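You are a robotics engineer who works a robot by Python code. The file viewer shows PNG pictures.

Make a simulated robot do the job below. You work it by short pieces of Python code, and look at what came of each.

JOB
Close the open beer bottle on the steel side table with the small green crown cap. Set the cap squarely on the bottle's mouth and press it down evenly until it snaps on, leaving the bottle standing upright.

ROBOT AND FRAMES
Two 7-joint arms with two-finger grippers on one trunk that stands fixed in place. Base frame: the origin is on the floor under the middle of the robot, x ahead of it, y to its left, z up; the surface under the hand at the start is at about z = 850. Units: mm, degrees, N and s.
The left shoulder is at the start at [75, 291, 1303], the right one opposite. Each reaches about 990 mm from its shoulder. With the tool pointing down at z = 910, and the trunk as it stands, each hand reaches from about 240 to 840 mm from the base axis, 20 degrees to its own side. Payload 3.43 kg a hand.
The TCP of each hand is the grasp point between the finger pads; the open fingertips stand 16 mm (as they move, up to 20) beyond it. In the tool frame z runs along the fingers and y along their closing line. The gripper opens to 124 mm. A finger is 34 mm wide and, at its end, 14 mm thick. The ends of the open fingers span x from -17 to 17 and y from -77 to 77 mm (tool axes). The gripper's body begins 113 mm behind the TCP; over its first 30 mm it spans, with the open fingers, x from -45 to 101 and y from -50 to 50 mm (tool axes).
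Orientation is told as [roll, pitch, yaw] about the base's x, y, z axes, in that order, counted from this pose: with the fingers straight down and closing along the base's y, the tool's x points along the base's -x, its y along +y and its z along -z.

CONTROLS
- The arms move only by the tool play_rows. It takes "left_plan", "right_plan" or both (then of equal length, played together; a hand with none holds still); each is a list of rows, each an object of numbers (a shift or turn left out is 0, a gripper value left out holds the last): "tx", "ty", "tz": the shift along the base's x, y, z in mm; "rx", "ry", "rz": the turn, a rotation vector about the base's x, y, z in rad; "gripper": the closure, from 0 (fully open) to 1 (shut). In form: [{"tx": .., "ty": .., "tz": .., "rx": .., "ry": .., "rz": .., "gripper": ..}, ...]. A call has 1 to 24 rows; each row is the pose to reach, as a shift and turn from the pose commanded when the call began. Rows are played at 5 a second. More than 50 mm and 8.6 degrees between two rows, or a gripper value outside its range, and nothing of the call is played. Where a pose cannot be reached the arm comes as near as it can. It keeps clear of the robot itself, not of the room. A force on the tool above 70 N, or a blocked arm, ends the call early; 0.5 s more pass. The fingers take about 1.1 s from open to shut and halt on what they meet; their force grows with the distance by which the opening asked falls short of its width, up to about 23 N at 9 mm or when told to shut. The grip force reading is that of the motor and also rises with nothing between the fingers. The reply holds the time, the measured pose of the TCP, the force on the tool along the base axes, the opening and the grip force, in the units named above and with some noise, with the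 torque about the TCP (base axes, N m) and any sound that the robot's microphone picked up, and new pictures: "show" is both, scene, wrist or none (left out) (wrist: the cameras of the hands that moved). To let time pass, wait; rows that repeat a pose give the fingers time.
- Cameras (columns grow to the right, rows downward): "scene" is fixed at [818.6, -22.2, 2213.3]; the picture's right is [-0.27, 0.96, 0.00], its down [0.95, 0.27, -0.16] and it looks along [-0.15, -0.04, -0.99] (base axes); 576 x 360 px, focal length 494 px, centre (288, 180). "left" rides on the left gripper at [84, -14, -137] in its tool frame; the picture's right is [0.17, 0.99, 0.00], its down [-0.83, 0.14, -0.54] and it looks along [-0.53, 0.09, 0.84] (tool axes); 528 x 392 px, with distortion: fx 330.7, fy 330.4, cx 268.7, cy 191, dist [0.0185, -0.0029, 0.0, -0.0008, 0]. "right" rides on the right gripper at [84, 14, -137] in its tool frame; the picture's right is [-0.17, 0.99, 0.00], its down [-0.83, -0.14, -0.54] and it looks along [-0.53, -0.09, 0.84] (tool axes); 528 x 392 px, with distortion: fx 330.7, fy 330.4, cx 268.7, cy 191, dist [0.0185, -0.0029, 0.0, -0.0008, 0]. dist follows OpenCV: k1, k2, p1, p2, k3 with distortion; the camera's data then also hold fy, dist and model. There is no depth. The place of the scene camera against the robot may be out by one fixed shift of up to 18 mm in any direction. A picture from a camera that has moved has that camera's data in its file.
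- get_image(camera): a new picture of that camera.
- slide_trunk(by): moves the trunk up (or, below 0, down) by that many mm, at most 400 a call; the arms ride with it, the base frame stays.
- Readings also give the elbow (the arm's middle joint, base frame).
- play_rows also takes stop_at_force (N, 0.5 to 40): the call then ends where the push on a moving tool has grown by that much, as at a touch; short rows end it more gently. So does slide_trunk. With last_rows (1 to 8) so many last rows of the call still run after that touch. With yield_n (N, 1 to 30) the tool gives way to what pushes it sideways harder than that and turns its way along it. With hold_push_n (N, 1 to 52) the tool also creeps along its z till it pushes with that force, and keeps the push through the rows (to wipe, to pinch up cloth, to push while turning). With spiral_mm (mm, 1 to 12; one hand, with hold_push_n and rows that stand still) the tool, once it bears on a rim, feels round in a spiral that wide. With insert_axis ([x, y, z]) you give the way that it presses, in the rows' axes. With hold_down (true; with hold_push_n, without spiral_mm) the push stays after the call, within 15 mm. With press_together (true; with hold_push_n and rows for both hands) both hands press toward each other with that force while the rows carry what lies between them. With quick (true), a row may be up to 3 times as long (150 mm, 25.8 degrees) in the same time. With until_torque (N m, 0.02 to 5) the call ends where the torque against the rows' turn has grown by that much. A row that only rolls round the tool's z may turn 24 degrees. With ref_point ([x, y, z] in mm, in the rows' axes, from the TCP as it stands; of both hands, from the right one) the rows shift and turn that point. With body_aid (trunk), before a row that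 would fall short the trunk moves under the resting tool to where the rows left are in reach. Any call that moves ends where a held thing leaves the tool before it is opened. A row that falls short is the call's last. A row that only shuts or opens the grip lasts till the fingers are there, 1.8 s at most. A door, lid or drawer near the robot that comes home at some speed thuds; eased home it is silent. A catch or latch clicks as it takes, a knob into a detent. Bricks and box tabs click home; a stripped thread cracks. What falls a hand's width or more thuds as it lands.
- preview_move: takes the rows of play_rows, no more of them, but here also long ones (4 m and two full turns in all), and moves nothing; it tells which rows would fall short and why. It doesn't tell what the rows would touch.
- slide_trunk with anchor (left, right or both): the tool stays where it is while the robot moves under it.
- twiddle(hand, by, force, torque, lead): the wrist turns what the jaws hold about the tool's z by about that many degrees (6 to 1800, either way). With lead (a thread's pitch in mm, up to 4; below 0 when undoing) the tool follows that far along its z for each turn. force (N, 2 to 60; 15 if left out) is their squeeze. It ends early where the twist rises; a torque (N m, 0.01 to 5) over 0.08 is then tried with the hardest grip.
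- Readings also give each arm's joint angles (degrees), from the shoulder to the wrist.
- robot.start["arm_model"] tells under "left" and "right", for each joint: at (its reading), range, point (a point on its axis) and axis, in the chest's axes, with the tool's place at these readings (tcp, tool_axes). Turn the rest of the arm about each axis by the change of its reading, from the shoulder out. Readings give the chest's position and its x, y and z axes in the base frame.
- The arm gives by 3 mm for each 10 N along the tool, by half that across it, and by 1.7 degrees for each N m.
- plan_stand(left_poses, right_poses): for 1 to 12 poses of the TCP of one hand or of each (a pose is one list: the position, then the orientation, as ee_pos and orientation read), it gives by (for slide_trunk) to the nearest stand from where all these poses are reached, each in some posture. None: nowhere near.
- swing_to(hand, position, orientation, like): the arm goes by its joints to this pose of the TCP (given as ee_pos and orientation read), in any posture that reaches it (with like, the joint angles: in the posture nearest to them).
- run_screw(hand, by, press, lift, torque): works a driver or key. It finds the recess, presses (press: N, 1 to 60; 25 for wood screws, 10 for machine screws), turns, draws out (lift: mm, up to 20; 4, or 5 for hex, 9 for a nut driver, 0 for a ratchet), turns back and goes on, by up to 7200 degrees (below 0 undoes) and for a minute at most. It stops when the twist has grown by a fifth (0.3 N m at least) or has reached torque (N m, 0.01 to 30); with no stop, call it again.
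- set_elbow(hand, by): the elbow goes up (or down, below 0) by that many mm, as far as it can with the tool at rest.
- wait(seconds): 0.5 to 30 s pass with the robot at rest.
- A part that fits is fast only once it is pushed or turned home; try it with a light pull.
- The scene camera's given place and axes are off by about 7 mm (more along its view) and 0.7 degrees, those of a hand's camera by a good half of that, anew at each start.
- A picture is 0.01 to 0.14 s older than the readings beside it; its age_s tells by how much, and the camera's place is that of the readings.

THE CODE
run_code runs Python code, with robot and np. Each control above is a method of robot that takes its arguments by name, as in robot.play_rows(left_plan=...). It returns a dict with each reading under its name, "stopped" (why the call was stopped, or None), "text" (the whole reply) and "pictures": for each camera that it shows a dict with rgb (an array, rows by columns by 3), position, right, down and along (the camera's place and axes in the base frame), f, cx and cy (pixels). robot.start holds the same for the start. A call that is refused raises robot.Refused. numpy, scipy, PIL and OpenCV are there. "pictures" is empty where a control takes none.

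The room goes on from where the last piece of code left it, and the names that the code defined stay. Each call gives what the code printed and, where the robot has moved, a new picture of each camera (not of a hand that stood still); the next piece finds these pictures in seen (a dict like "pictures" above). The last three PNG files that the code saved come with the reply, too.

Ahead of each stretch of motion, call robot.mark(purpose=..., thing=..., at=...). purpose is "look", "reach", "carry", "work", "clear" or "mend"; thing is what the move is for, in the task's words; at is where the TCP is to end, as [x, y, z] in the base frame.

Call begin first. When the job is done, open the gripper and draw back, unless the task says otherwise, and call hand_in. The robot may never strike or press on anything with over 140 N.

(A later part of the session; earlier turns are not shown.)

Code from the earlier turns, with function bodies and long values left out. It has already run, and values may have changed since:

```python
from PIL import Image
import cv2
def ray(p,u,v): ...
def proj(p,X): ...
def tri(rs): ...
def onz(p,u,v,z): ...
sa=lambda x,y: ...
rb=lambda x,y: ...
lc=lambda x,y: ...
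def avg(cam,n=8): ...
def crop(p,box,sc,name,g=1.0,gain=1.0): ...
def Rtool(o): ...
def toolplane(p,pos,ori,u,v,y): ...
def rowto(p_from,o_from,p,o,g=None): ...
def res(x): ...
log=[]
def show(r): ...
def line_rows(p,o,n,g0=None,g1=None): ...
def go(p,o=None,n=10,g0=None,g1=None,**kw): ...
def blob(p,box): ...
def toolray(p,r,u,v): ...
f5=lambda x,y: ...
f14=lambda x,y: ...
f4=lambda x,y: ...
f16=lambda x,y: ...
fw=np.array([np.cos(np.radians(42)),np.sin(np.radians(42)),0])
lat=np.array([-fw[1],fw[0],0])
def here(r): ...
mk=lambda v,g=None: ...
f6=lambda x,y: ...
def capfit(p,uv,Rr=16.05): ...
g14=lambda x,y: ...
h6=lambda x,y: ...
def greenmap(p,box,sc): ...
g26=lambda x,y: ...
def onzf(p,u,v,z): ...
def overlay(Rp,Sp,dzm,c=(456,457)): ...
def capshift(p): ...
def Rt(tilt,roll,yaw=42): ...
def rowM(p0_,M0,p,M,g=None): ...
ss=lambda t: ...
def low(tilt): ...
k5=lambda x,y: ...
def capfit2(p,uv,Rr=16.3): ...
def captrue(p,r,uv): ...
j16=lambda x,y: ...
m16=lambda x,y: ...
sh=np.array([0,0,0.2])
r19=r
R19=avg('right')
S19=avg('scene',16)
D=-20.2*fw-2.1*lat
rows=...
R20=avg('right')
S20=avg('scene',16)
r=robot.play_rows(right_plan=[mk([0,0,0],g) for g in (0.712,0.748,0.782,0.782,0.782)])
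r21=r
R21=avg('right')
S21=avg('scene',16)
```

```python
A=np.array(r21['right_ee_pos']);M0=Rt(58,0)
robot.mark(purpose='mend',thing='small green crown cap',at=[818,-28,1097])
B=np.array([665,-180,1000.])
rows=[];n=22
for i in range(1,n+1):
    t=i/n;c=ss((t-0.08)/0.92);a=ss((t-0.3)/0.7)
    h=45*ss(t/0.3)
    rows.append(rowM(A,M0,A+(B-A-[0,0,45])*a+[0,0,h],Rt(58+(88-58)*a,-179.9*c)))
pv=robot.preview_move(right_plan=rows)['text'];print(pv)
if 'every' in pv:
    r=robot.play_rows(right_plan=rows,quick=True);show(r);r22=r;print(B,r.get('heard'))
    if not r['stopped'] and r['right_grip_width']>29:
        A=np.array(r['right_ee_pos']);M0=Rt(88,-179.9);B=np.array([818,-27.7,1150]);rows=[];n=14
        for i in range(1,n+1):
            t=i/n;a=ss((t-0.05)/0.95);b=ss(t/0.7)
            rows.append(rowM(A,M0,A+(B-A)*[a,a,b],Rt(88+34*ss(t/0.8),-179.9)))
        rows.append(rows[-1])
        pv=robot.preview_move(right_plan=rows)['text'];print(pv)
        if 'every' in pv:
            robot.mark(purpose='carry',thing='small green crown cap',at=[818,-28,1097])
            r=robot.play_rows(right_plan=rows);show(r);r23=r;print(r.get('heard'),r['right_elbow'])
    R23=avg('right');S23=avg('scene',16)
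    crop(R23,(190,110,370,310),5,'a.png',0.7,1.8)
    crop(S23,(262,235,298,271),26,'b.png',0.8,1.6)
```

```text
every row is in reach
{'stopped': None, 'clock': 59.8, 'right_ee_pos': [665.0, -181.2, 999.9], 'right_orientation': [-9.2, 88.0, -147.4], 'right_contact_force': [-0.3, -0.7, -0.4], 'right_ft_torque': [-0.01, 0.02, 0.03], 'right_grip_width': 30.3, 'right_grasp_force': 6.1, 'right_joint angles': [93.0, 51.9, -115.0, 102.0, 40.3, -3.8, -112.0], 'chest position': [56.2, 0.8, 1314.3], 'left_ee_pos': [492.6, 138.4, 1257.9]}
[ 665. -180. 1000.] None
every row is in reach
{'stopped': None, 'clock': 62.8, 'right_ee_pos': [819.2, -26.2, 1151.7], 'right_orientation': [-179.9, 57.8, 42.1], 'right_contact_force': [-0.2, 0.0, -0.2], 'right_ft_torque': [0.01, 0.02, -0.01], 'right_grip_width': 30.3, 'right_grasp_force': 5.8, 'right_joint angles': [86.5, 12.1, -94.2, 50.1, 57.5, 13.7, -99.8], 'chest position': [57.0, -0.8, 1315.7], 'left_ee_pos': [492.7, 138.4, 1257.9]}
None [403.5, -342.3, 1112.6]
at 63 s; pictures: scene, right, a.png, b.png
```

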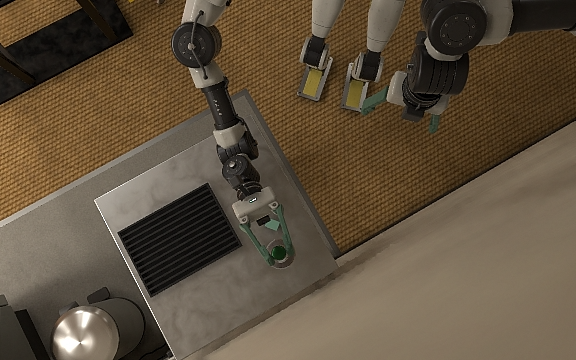

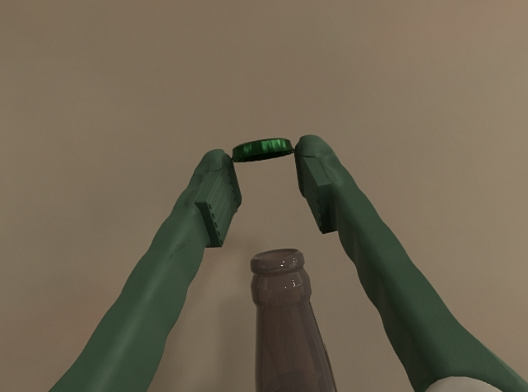

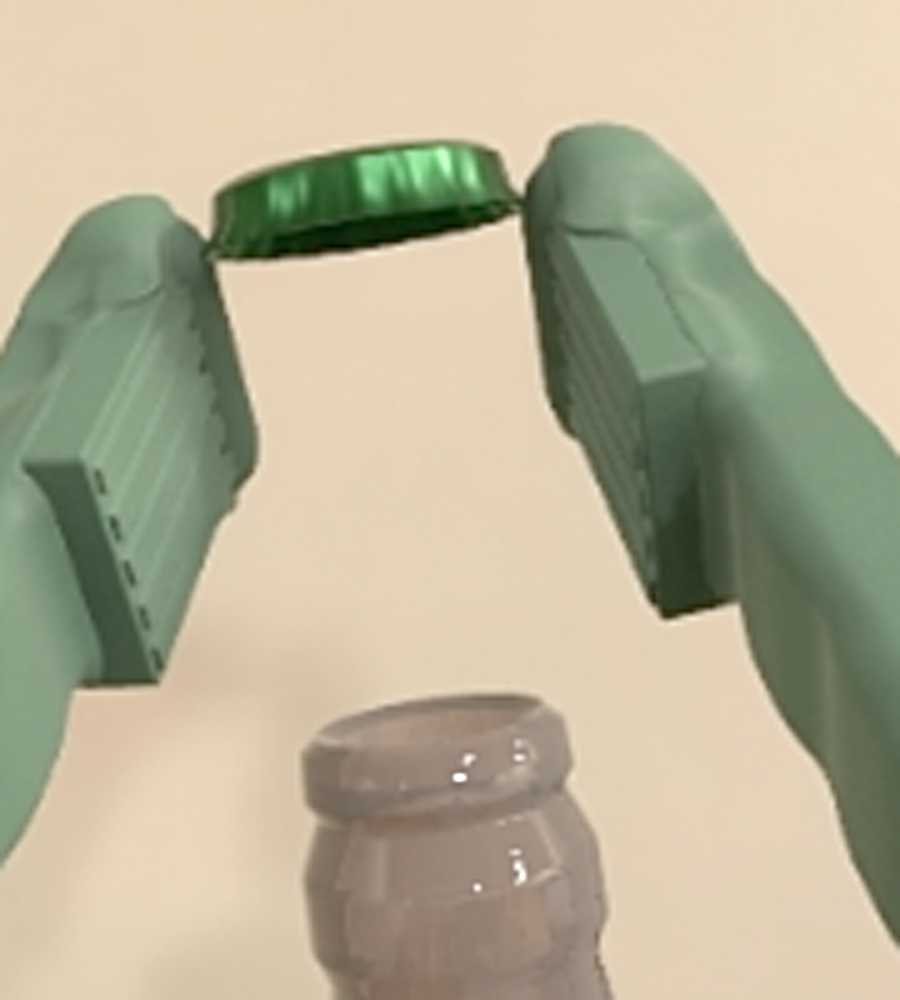

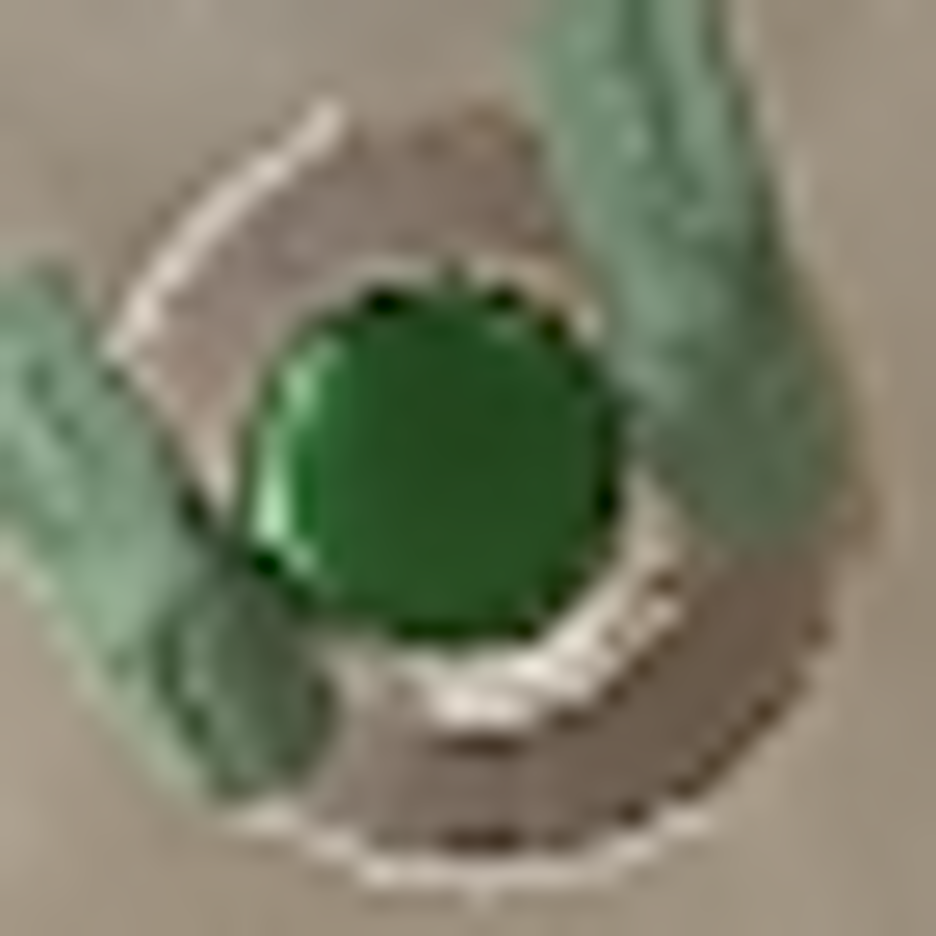

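```python
n5=lambda x,y:(190+x/5-.5,110+y/5-.5)
def onfw(p,uv,P0):
    o,d=ray(p,*uv);return o+d*((P0-o)@fw)/(d@fw)
q=onzf(S23,*g26(464,488),1117)-onzf(S23,*g26(432,467),1169);print('scene',q@fw,q@lat)
P0=R23['position']+163*fw
cl_,cr_=onfw(R23,n5(207,256),P0),onfw(R23,n5(526,205),P0);cc=(cl_+cr_)/2;print('cap w',np.linalg.norm(cl_-cr_),'dz',cl_[2]-cr_[2],cc)
for df in (0,2.5):
  for n_,a,b in (('lip',(302,778),(571,742)),('bead',(307,918),(606,872))):
    a,b=onfw(R23,n5(*a),P0+df*fw),onfw(R23,n5(*b),P0+df*fw);m=(a+b)/2-cc;print(df,n_,np.linalg.norm(a-b).round(1),(m@lat).round(2),m[2].round(1),(a[2]-b[2]).round(1))
  print('top',onfw(R23,n5(432,723),P0+df*fw)[2]-cc[2])
print(R23['position'],R23['along'])
```

```text
scene 1.7877811555902556 0.9938046166578909
cap w 32.101404318764374 dz -0.21152785081653747 [ 821.4946091   -24.97232431 1166.43504483]
0 lip 27.0 0.55 -52.9 -0.3
0 bead 30.1 0.51 -66.4 -1.1
top -49.21391361916676
2.5 lip 27.4 0.79 -53.4 -0.3
2.5 bead 30.5 0.75 -67.1 -1.1
top -49.69825209748183
[ 710.5 -145.3 1148.8] [ 0.6804  0.7328 -0.0008]
at 63 s; pictures: none, as the robot has not moved
```

```python
D=1.8*fw+0.7*lat
rows=[mk(D*min(1,(i+1)/3)+np.array([0,0,-43*ss((i+1)/8)])) for i in range(8)];rows.append(rows[-1])
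r=robot.play_rows(right_plan=rows);show(r);r24=r
R24=avg('right');S24=avg('scene',16)
def pics(Rp,Sp,box=(210,120,320,230),c=(464,488)):
    crop(Rp,box,9,'a.png',0.7,1.8)
    a=crop(Sp,(262,235,298,271),26,None,0.8,1.6).copy()
    cv2.circle(a,c,int(7.2*26),(255,0,0),1,cv2.LINE_AA);Image.fromarray(a).save('b.png')
pics(R24,S24)
```

```text
{'stopped': None, 'clock': 64.9, 'right_ee_pos': [820.2, -25.8, 1107.3], 'right_orientation': [-179.8, 57.9, 42.1], 'right_contact_force': [-0.6, 0.2, 1.7], 'right_ft_torque': [0.01, 0.0, 0.0], 'right_grip_width': 30.3, 'right_grasp_force': 6.5, 'right_joint angles': [81.7, 6.2, -90.3, 37.4, 59.4, 21.8, -96.9], 'chest position': [56.9, -1.0, 1315.7], 'left_ee_pos': [492.6, 138.3, 1258.0]}
at 65 s; pictures: scene, right, a.png, b.png
```

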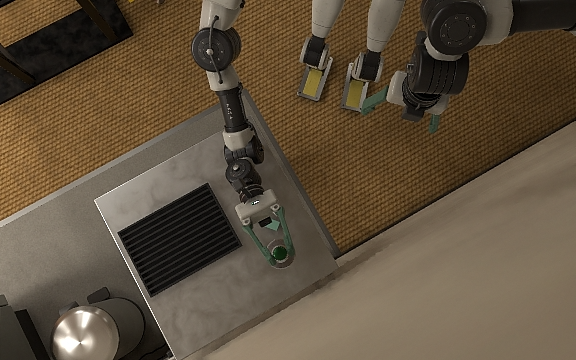

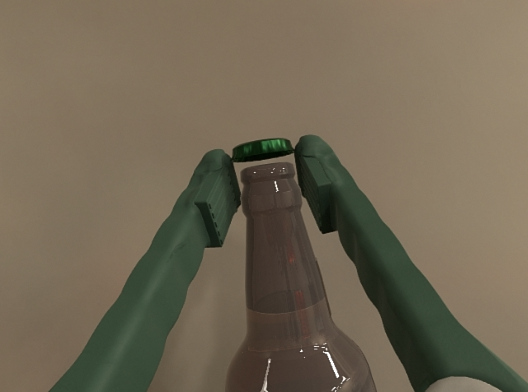

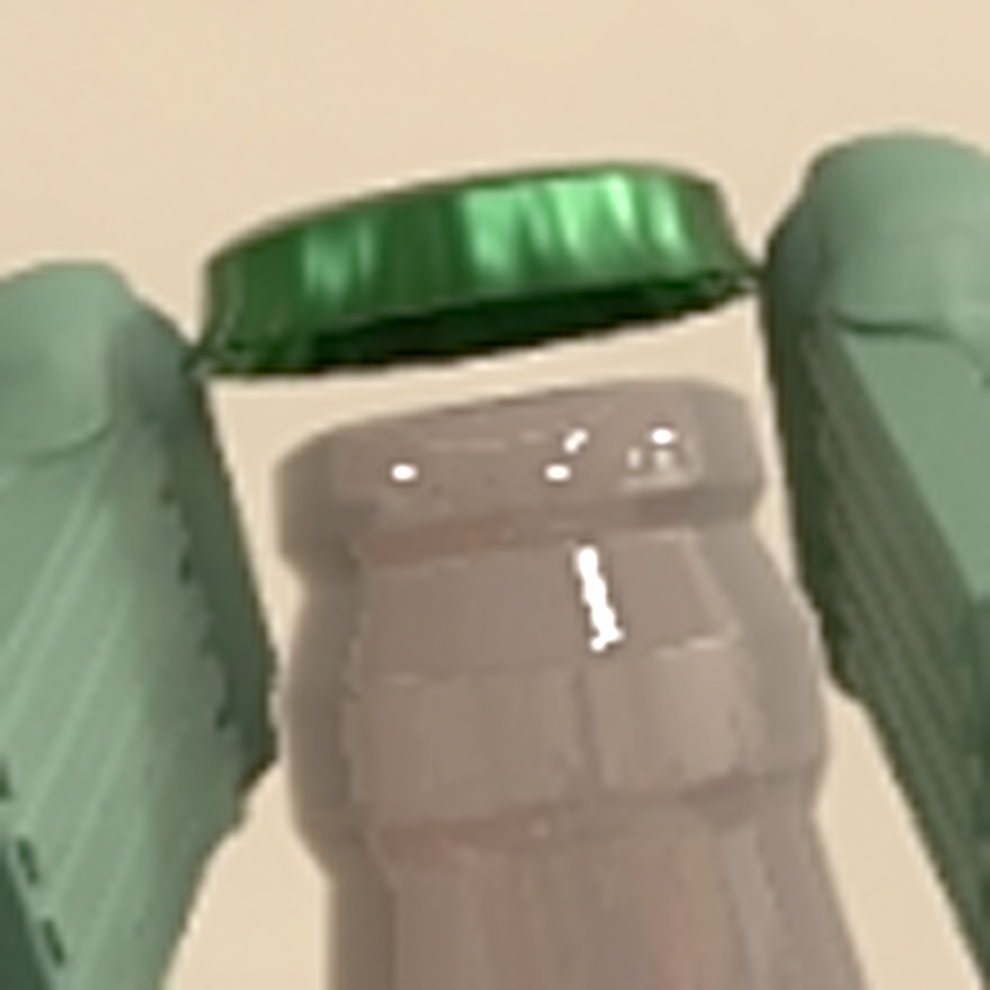

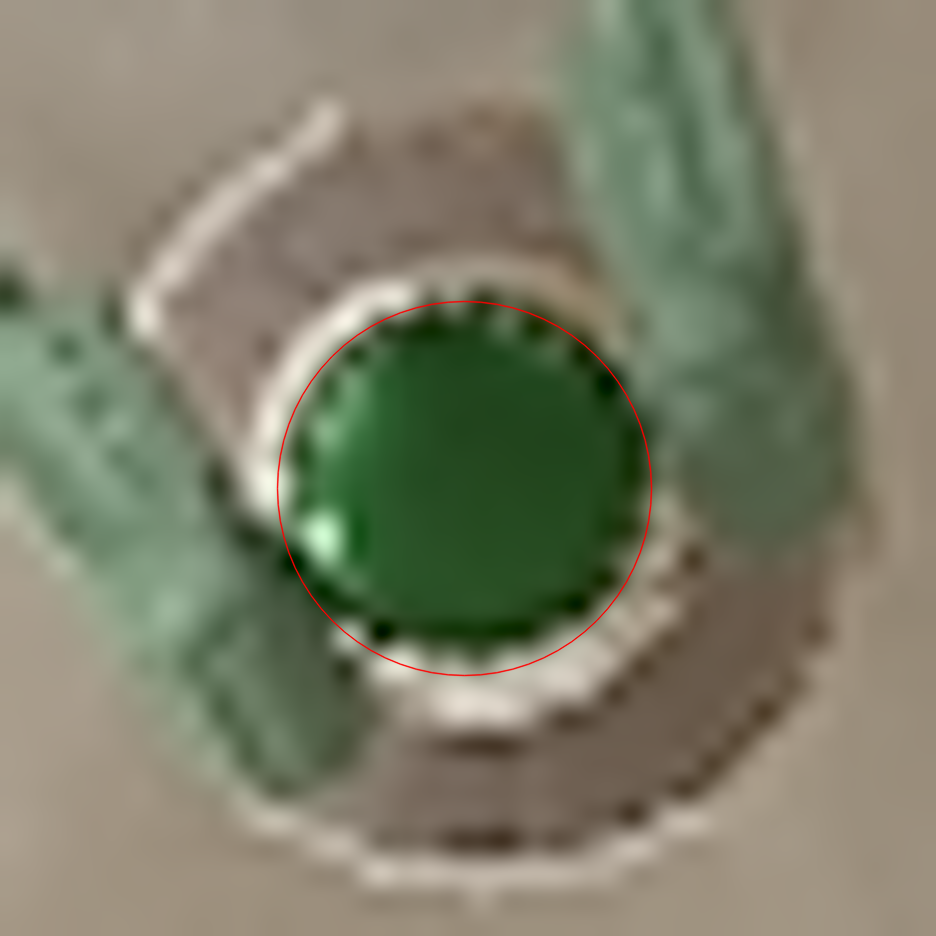

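```python
D=1.0*fw-0.6*lat
rows=[mk(D*a+np.array([0,0,z])) for a,z in ((.7,-1),(1,-2.5),(1,-4),(1,-5.5),(1,-6.8),(1,-7.7),(1,-8.3),(1,-8.3))]
r=robot.play_rows(right_plan=rows,stop_at_force=2.5);show(r);r25=r
R25=avg('right');S25=avg('scene',16);pics(R25,S25)
```

```text
{'stopped': None, 'clock': 66.7, 'right_ee_pos': [820.2, -25.8, 1098.8], 'right_orientation': [-179.8, 57.9, 42.1], 'right_contact_force': [-0.8, -0.2, 0.0], 'right_ft_torque': [0.01, 0.01, -0.01], 'right_grip_width': 30.3, 'right_grasp_force': 5.8, 'right_joint angles': [80.6, 4.2, -88.4, 33.4, 59.6, 24.5, -96.2], 'chest position': [56.9, -1.0, 1315.7], 'left_ee_pos': [492.6, 138.3, 1258.0]}
at 67 s; pictures: scene, right, a.png, b.png
```

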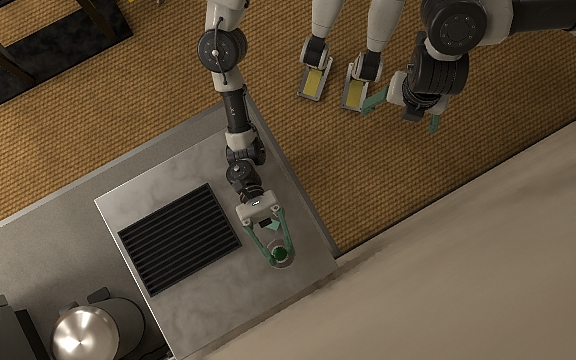

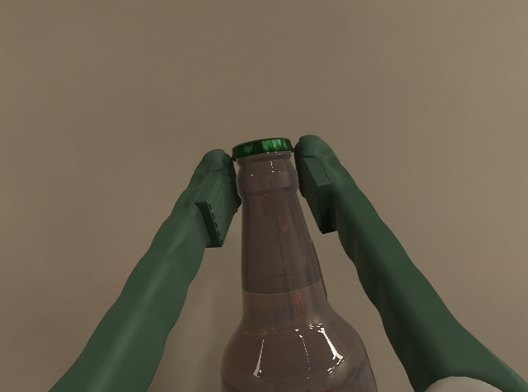

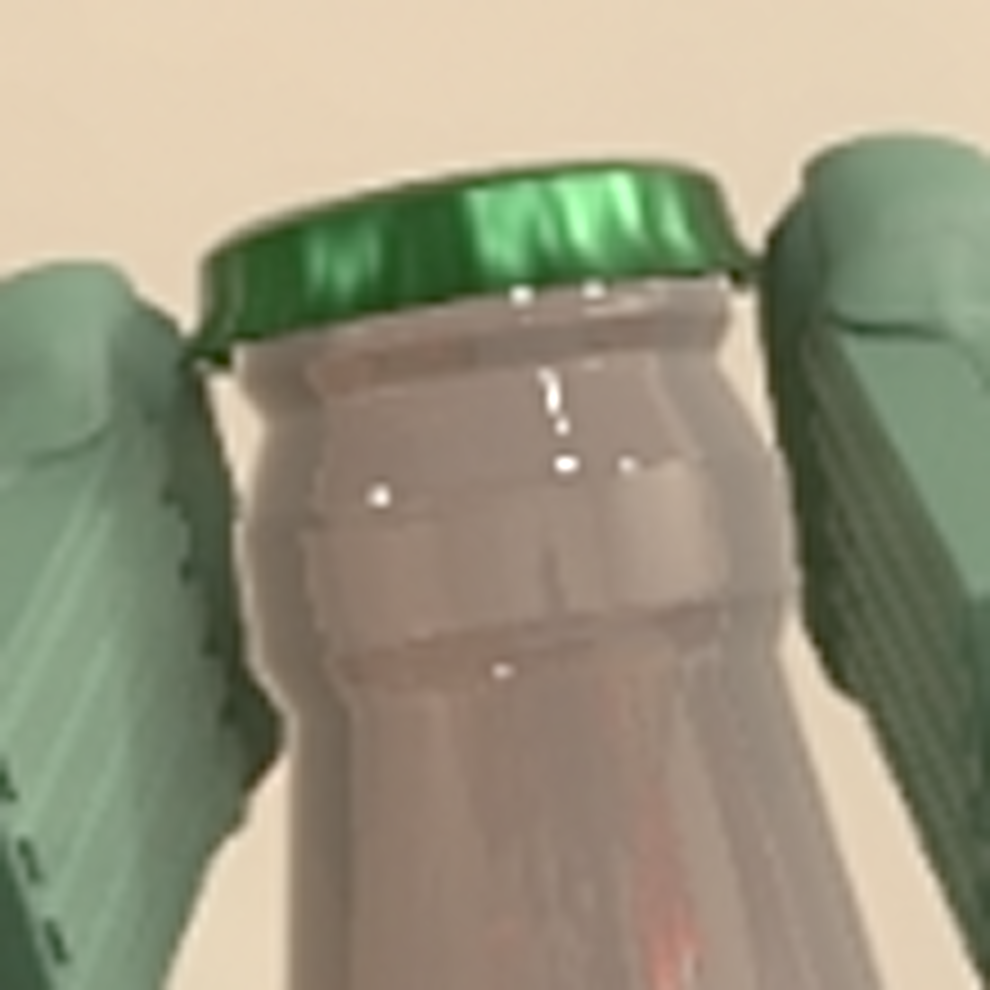

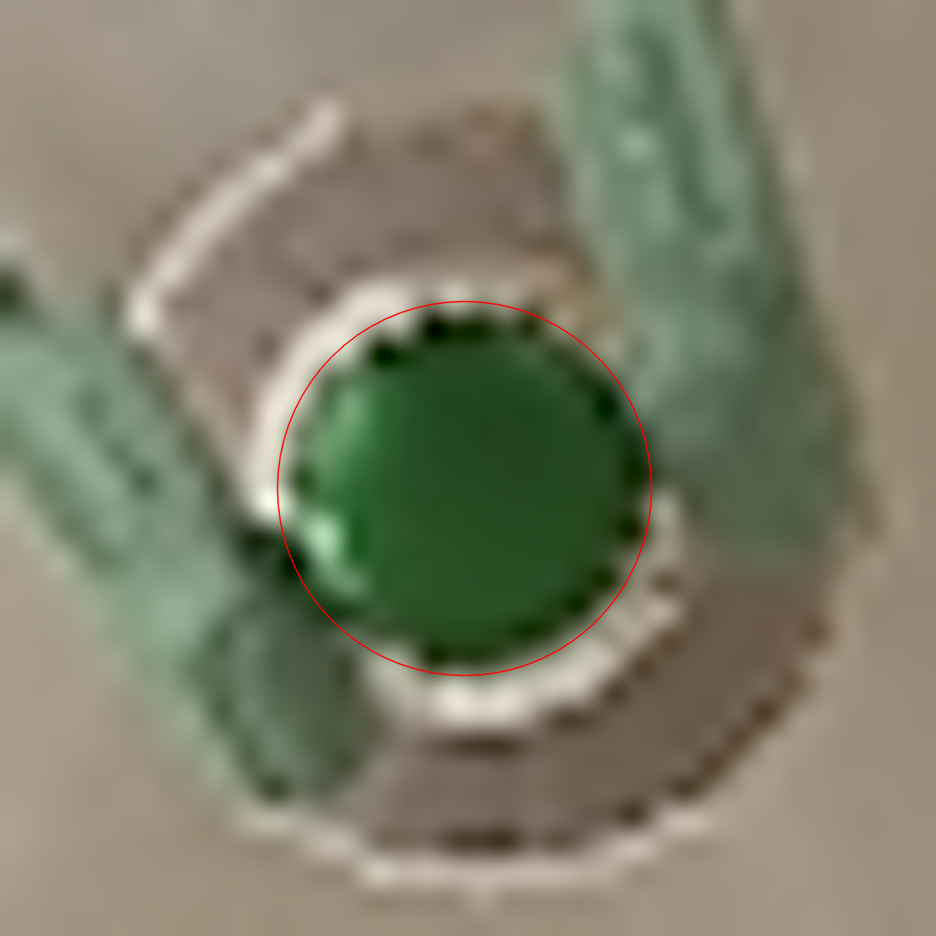

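```python
u=np.array([0,0,-1.0])
r=robot.play_rows(right_plan=[mk(u),mk(u),mk(u,0.70),mk(u,0.62),mk(u,0.62)]);show(r);r26=r;print(r.get('heard'))
R26=avg('right');S26=avg('scene',16);L26=avg('left',16);pics(R26,S26)
crop(L26,(80,295,130,345),18,'c.png',0.7,1.6)
```

```text
{'stopped': None, 'clock': 68.4, 'right_ee_pos': [819.2, -24.9, 1097.4], 'right_orientation': [-179.9, 57.9, 42.0], 'right_contact_force': [0.7, -0.2, 0.2], 'right_ft_torque': [-0.01, -0.02, 0.0], 'right_grip_width': 47.3, 'right_grasp_force': 0.1, 'right_joint angles': [80.4, 3.9, -88.0, 32.7, 59.6, 25.1, -96.1], 'chest position': [56.9, -1.0, 1315.7], 'left_ee_pos': [492.6, 138.3, 1258.0]}
None
at 68 s; pictures: scene, right, a.png, b.png, c.png
```

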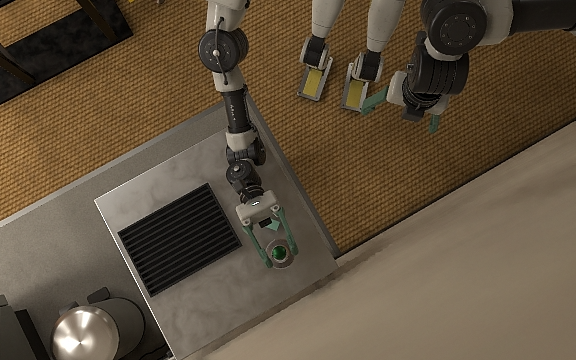

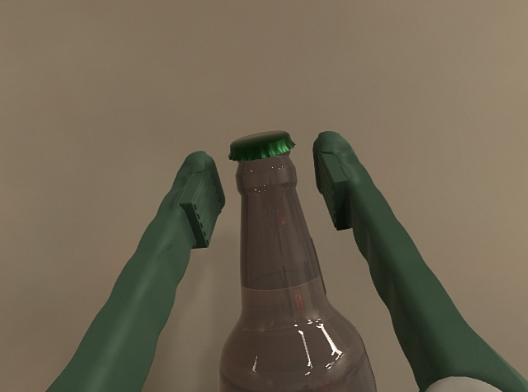

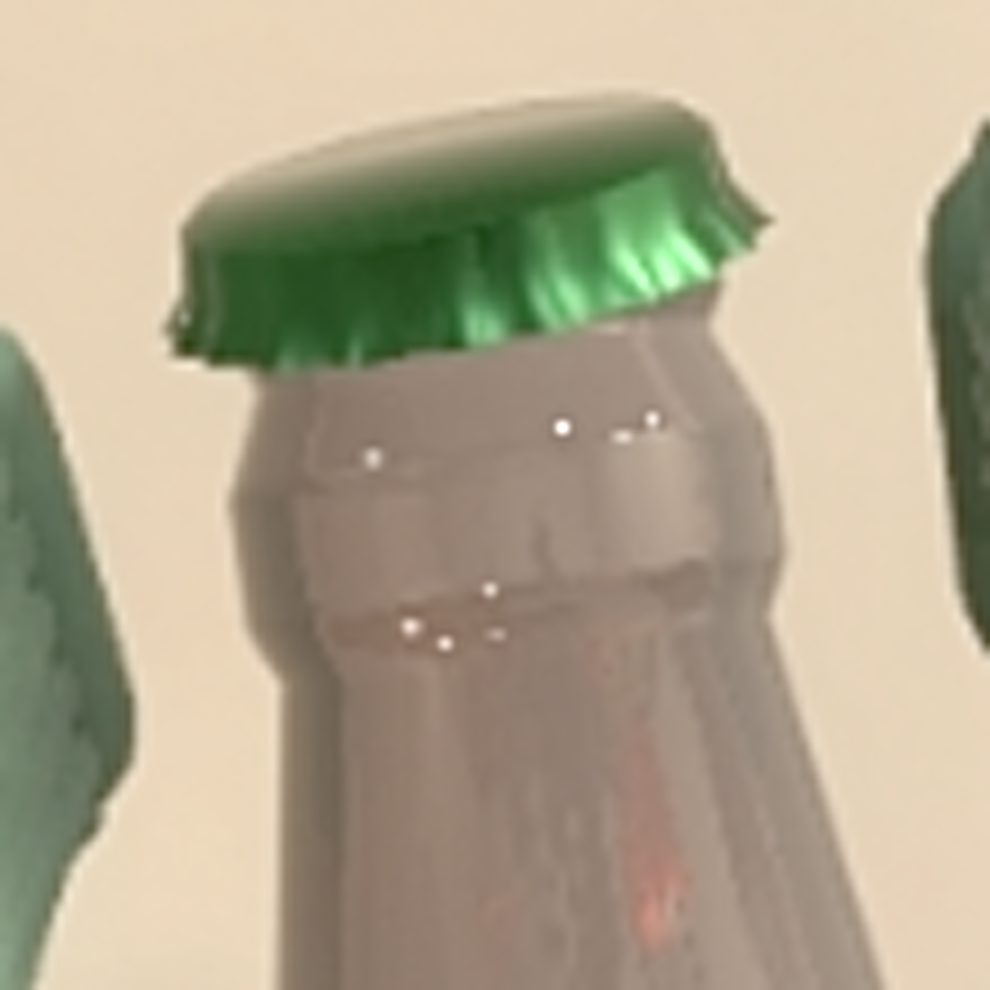

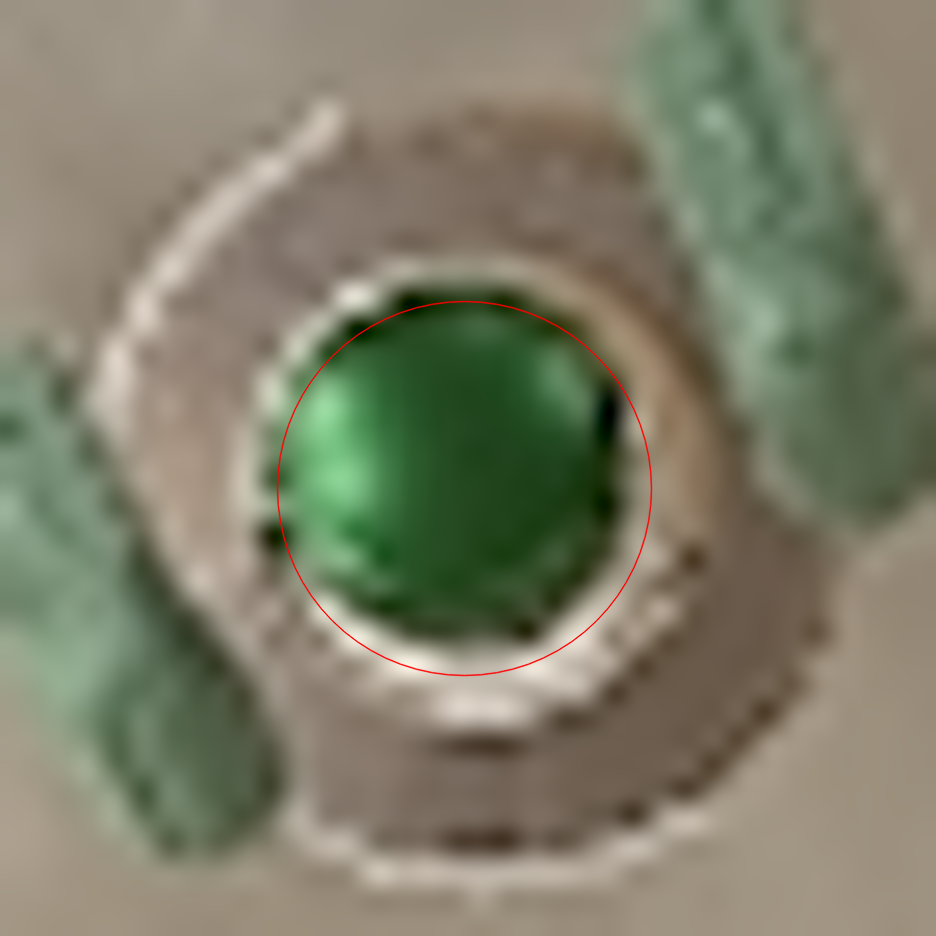

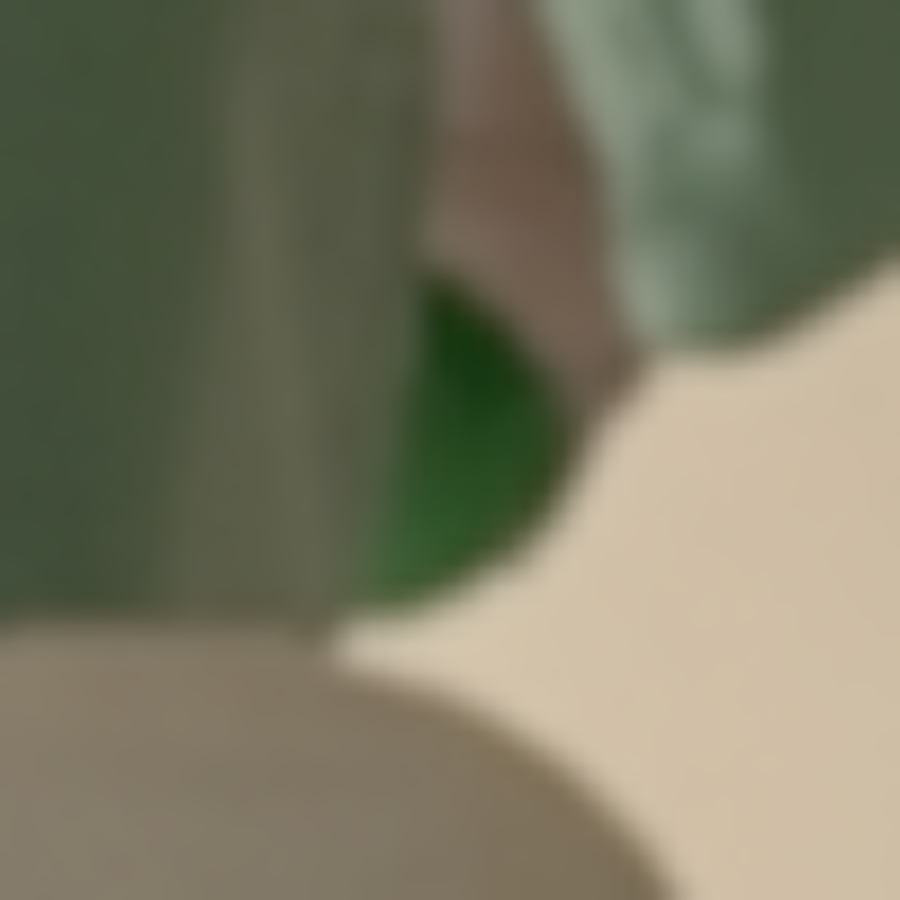

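```python
import time
ims=[]
for i in range(4):
    rr=robot.get_image(camera='right');ims.append(crop(rr['pictures']['right'],(220,120,310,190),5,None,0.7,1.8));print(rr.get('clock'));time.sleep(0.4)
ims[0]=crop(seen['right'],(220,120,310,190),5,None,0.7,1.8)
Image.fromarray(np.vstack([np.hstack(ims[:2]),np.hstack(ims[2:])])).save('a.png')
```

```text
None
None
None
None
at 68 s; pictures: a.png
```

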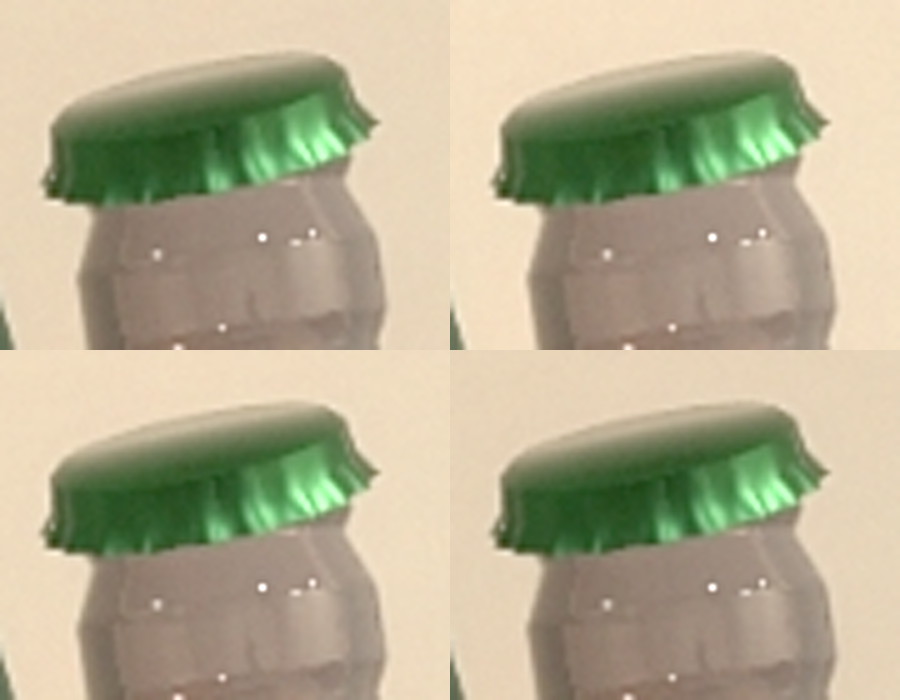

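```python
A=np.array(r26['right_ee_pos']);D=-37*fw+np.array([0,0,20.])-0.3*lat
robot.mark(purpose='mend',thing='small green crown cap',at=[float(v) for v in (A+D+8*fw).round()])
rows=[mk(D*ss(t),g) for t,g in ((.2,.62),(.4,.62),(.6,.66),(.8,.72),(1,.8),(1,.887),(1,.887))]
r=robot.play_rows(right_plan=rows);show(r);r27=r
R27=avg('right');S27=avg('scene',16);pics(R27,S27,(215,135,325,245))
```

```text
{'stopped': None, 'clock': 70.5, 'right_ee_pos': [794.0, -50.4, 1118.4], 'right_orientation': [-179.5, 58.1, 42.3], 'right_contact_force': [-0.2, 0.3, -0.4], 'right_ft_torque': [0.02, 0.01, 0.03], 'right_grip_width': 14.5, 'right_grasp_force': 0.1, 'right_joint angles': [84.2, 15.8, -97.4, 54.3, 61.8, 12.9, -100.4], 'chest position': [57.3, 1.2, 1315.0], 'left_ee_pos': [492.6, 138.4, 1257.9]}
at 71 s; pictures: scene, right, a.png, b.png
```

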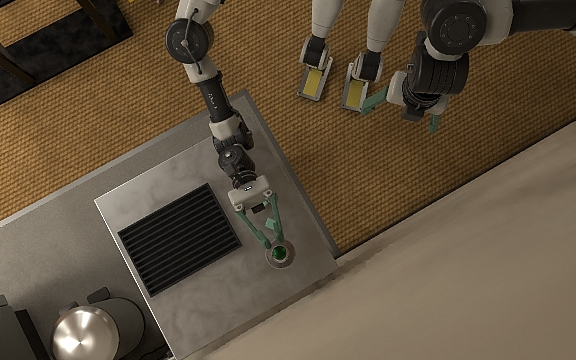

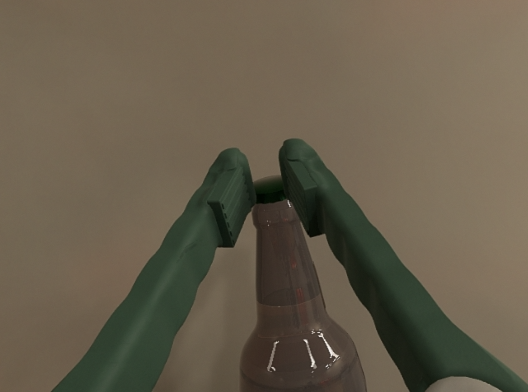

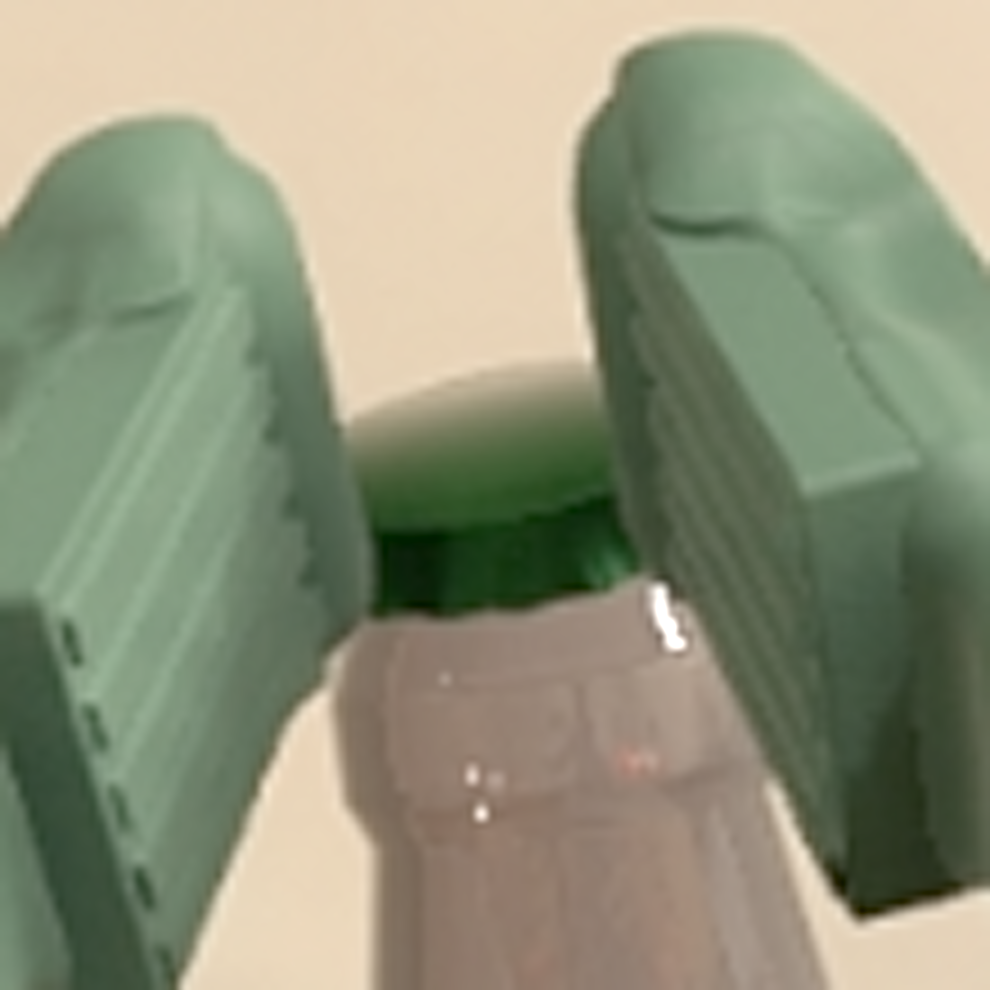

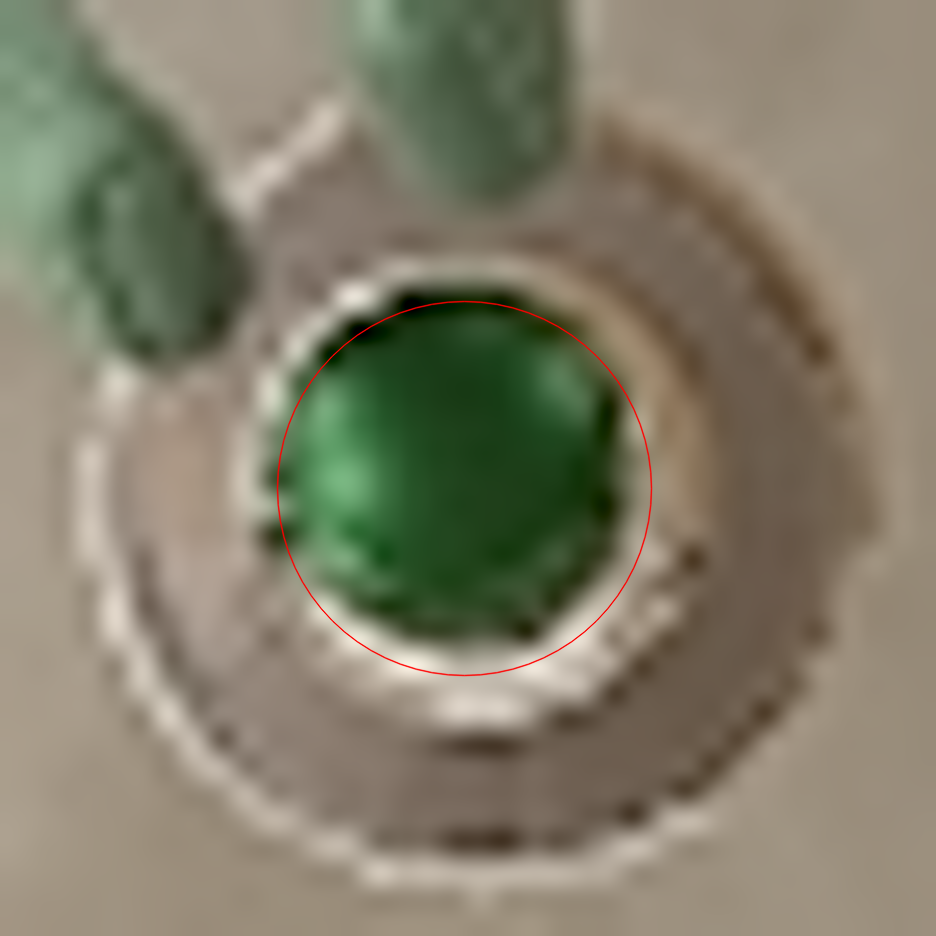

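```python
def capcol(p,c0=266,c1=275,r0=165,r1=215):
    a=p['f32'][r0:r1,c0:c1].mean(1);g=(a[:,1]-a[:,0])/(a[:,1]+a[:,0]+1)
    lum=a.sum(1);bg=lum[:4].mean()
    top=np.argmax(lum<bg*0.88);bot=np.max(np.where(g>0.03)[0])
    return r0+top,r0+bot,bot-top
print(capcol(R27))
D=6.5*fw+np.array([0,0,-1.2])
r=robot.play_rows(right_plan=[mk(D*a) for a in (.25,.6,.85,1)]);show(r)
ims=[];adv=6.5
for k in range(7):
    Rk=avg('right',4);Sk=avg('scene',8);cc=capcol(Rk);print(adv,cc,(np.array(r['right_ee_pos'])-r27['right_ee_pos'])@fw,r['right_contact_force'])
    a=crop(Sk,(266,239,294,267),10,None,0.8,1.6).copy();cv2.circle(a,(138,148),72,(255,0,0),1,cv2.LINE_AA)
    ims.append(np.vstack([crop(Rk,(243,165,299,221),5,None,0.7,1.8),a]))
    if cc[2]<=21 or k==6:break
    r=robot.play_rows(right_plan=[mk(0.5*fw),mk(1.0*fw)]);adv+=1;log.append(r)
Image.fromarray(np.hstack(ims[-5:])).save('c.png')
R28=avg('right');S28=avg('scene',16);r28=r;pics(R28,S28,(215,135,325,245))
```

```text
(np.int64(176), np.int64(202), np.int64(26))
{'stopped': None, 'clock': 71.6, 'right_ee_pos': [797.7, -46.5, 1117.3], 'right_orientation': [-179.5, 58.1, 42.2], 'right_contact_force': [0.6, -0.3, 1.0], 'right_ft_torque': [0.01, 0.0, 0.01], 'right_grip_width': 14.5, 'right_grasp_force': 0.0, 'right_joint angles': [84.0, 14.6, -96.9, 52.3, 61.6, 13.6, -99.8], 'chest position': [57.2, 1.2, 1315.0], 'left_ee_pos': [492.6, 138.3, 1258.0]}
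6.5 (np.int64(174), np.int64(200), np.int64(26)) 5.359245219065938 [0.6, -0.3, 1.0]
7.5 (np.int64(174), np.int64(198), np.int64(24)) 6.176704527091005 [-0.8, 0.3, 0.6]
8.5 (np.int64(182), np.int64(194), np.int64(12)) 7.559374271279859 [0.0, -0.7, 0.3]
at 73 s; pictures: scene, right, c.png, a.png, b.png
```

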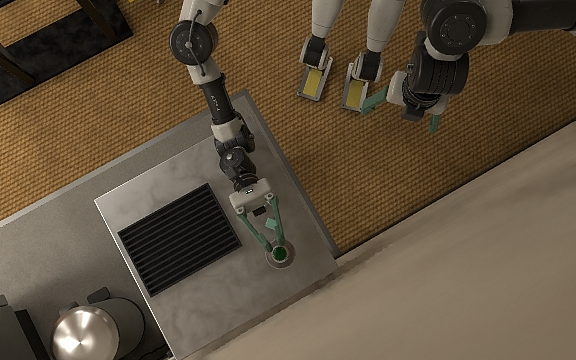

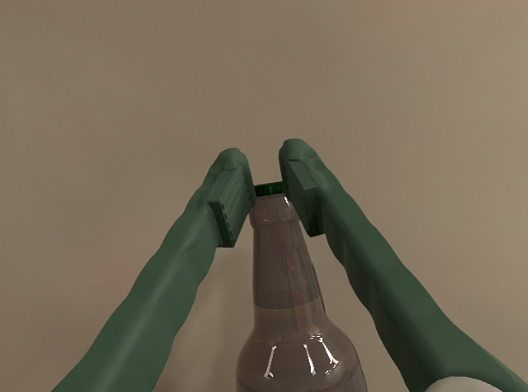

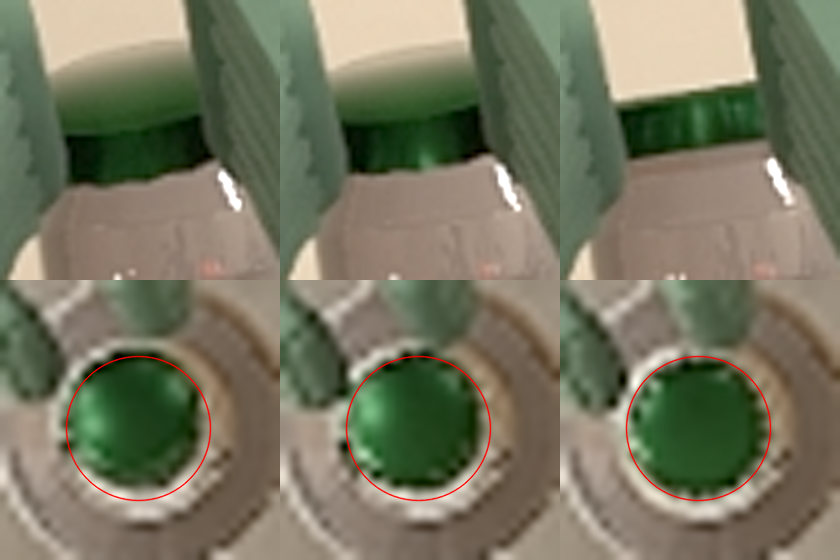

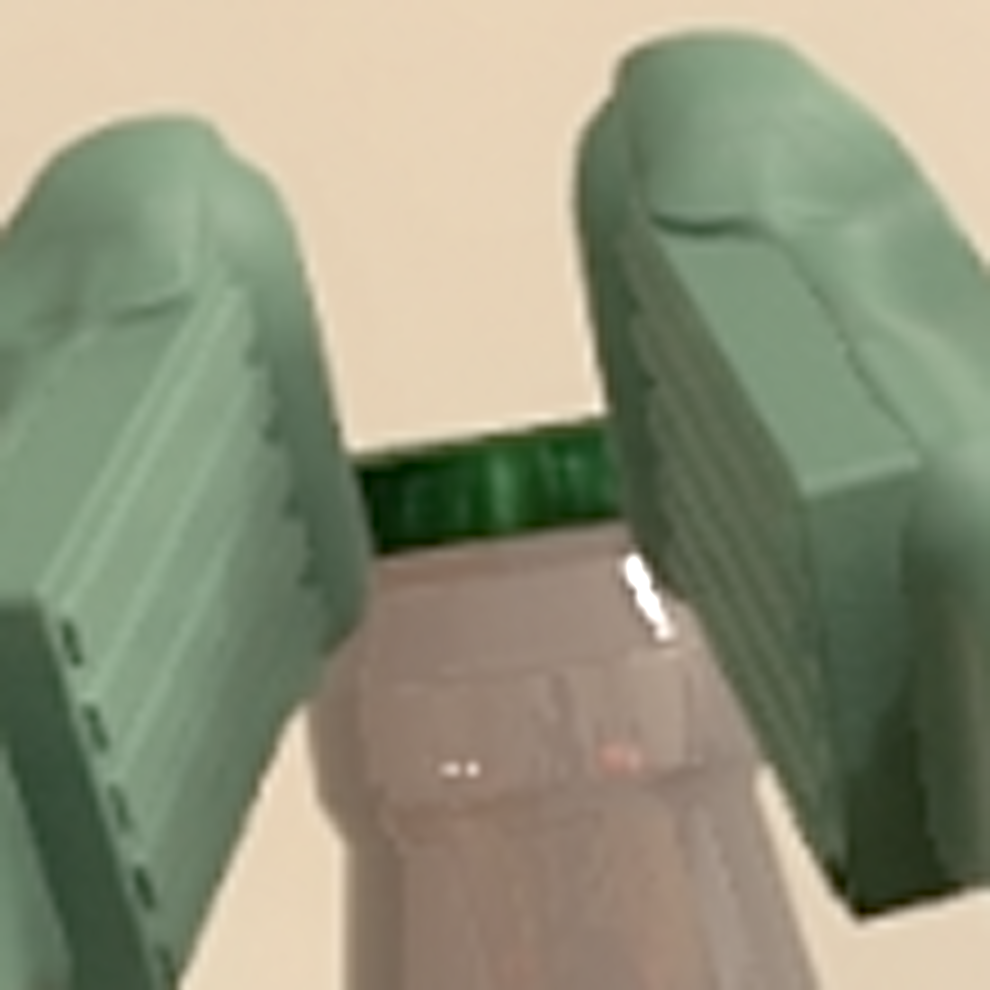

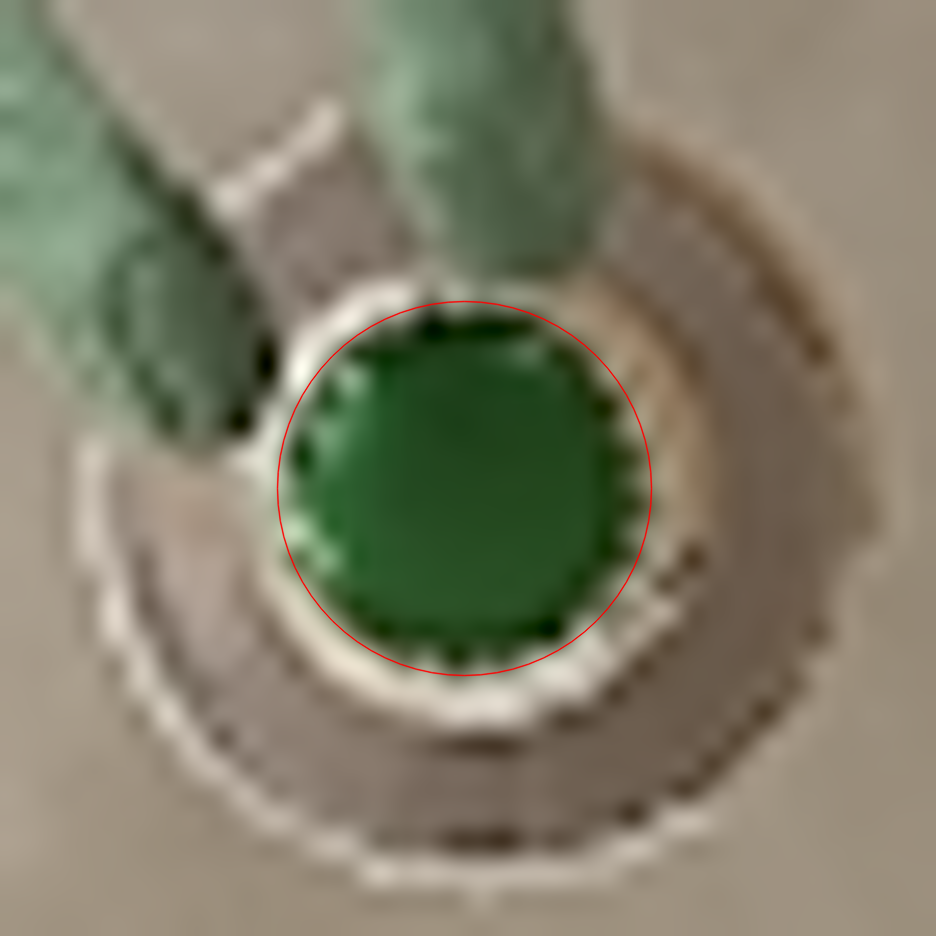

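```python
A=np.array(r28['right_ee_pos']);M0=Rt(122,-179.9);B=np.array([826.5,-20.2,1151])
robot.mark(purpose='reach',thing='small green crown cap',at=[826,-20,1142])
n=17;rows=[]
for i in range(1,n+1):
    t=i/n
    p=A-10*fw*ss(t/0.18)+((B-A)*[1,1,0]+10*fw)*ss((t-0.35)/0.55)+np.array([0,0,(1162-A[2])*ss((t-0.03)/0.5)-11*ss((t-0.7)/0.3)])
    rows.append(rowM(A,M0,p,Rt(122-92*ss((t-0.03)/0.97),-179.9),0.887 if t<0.25 else 1.0))
rows.append(rows[-1])
pv=robot.preview_move(right_plan=rows+[rowM(A,M0,B+[0,0,-50]+4*fw,Rt(30,-179.9))])['text'];print(pv)
if 'every' in pv:
    r=robot.play_rows(right_plan=rows);show(r);r29=r
    R29=avg('right');S29=avg('scene',16);L29=avg('left',16);pics(R29,S29,(215,150,325,260))
    crop(L29,(80,295,140,355),15,'c.png',0.7,1.6)
```

```text
every row is in reach
{'stopped': None, 'clock': 76.7, 'right_ee_pos': [827.3, -20.2, 1151.6], 'right_orientation': [-0.1, 30.3, -137.9], 'right_contact_force': [0.0, 0.0, 0.0], 'right_ft_torque': [0.04, 0.03, 0.05], 'right_grip_width': 0.1, 'right_grasp_force': 19.6, 'right_joint angles': [134.7, -1.3, -114.6, 41.0, -53.3, 27.6, -75.9], 'chest position': [57.2, 0.8, 1315.1], 'left_ee_pos': [492.6, 138.1, 1258.0]}
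at 77 s; pictures: scene, right, a.png, b.png, c.png
```

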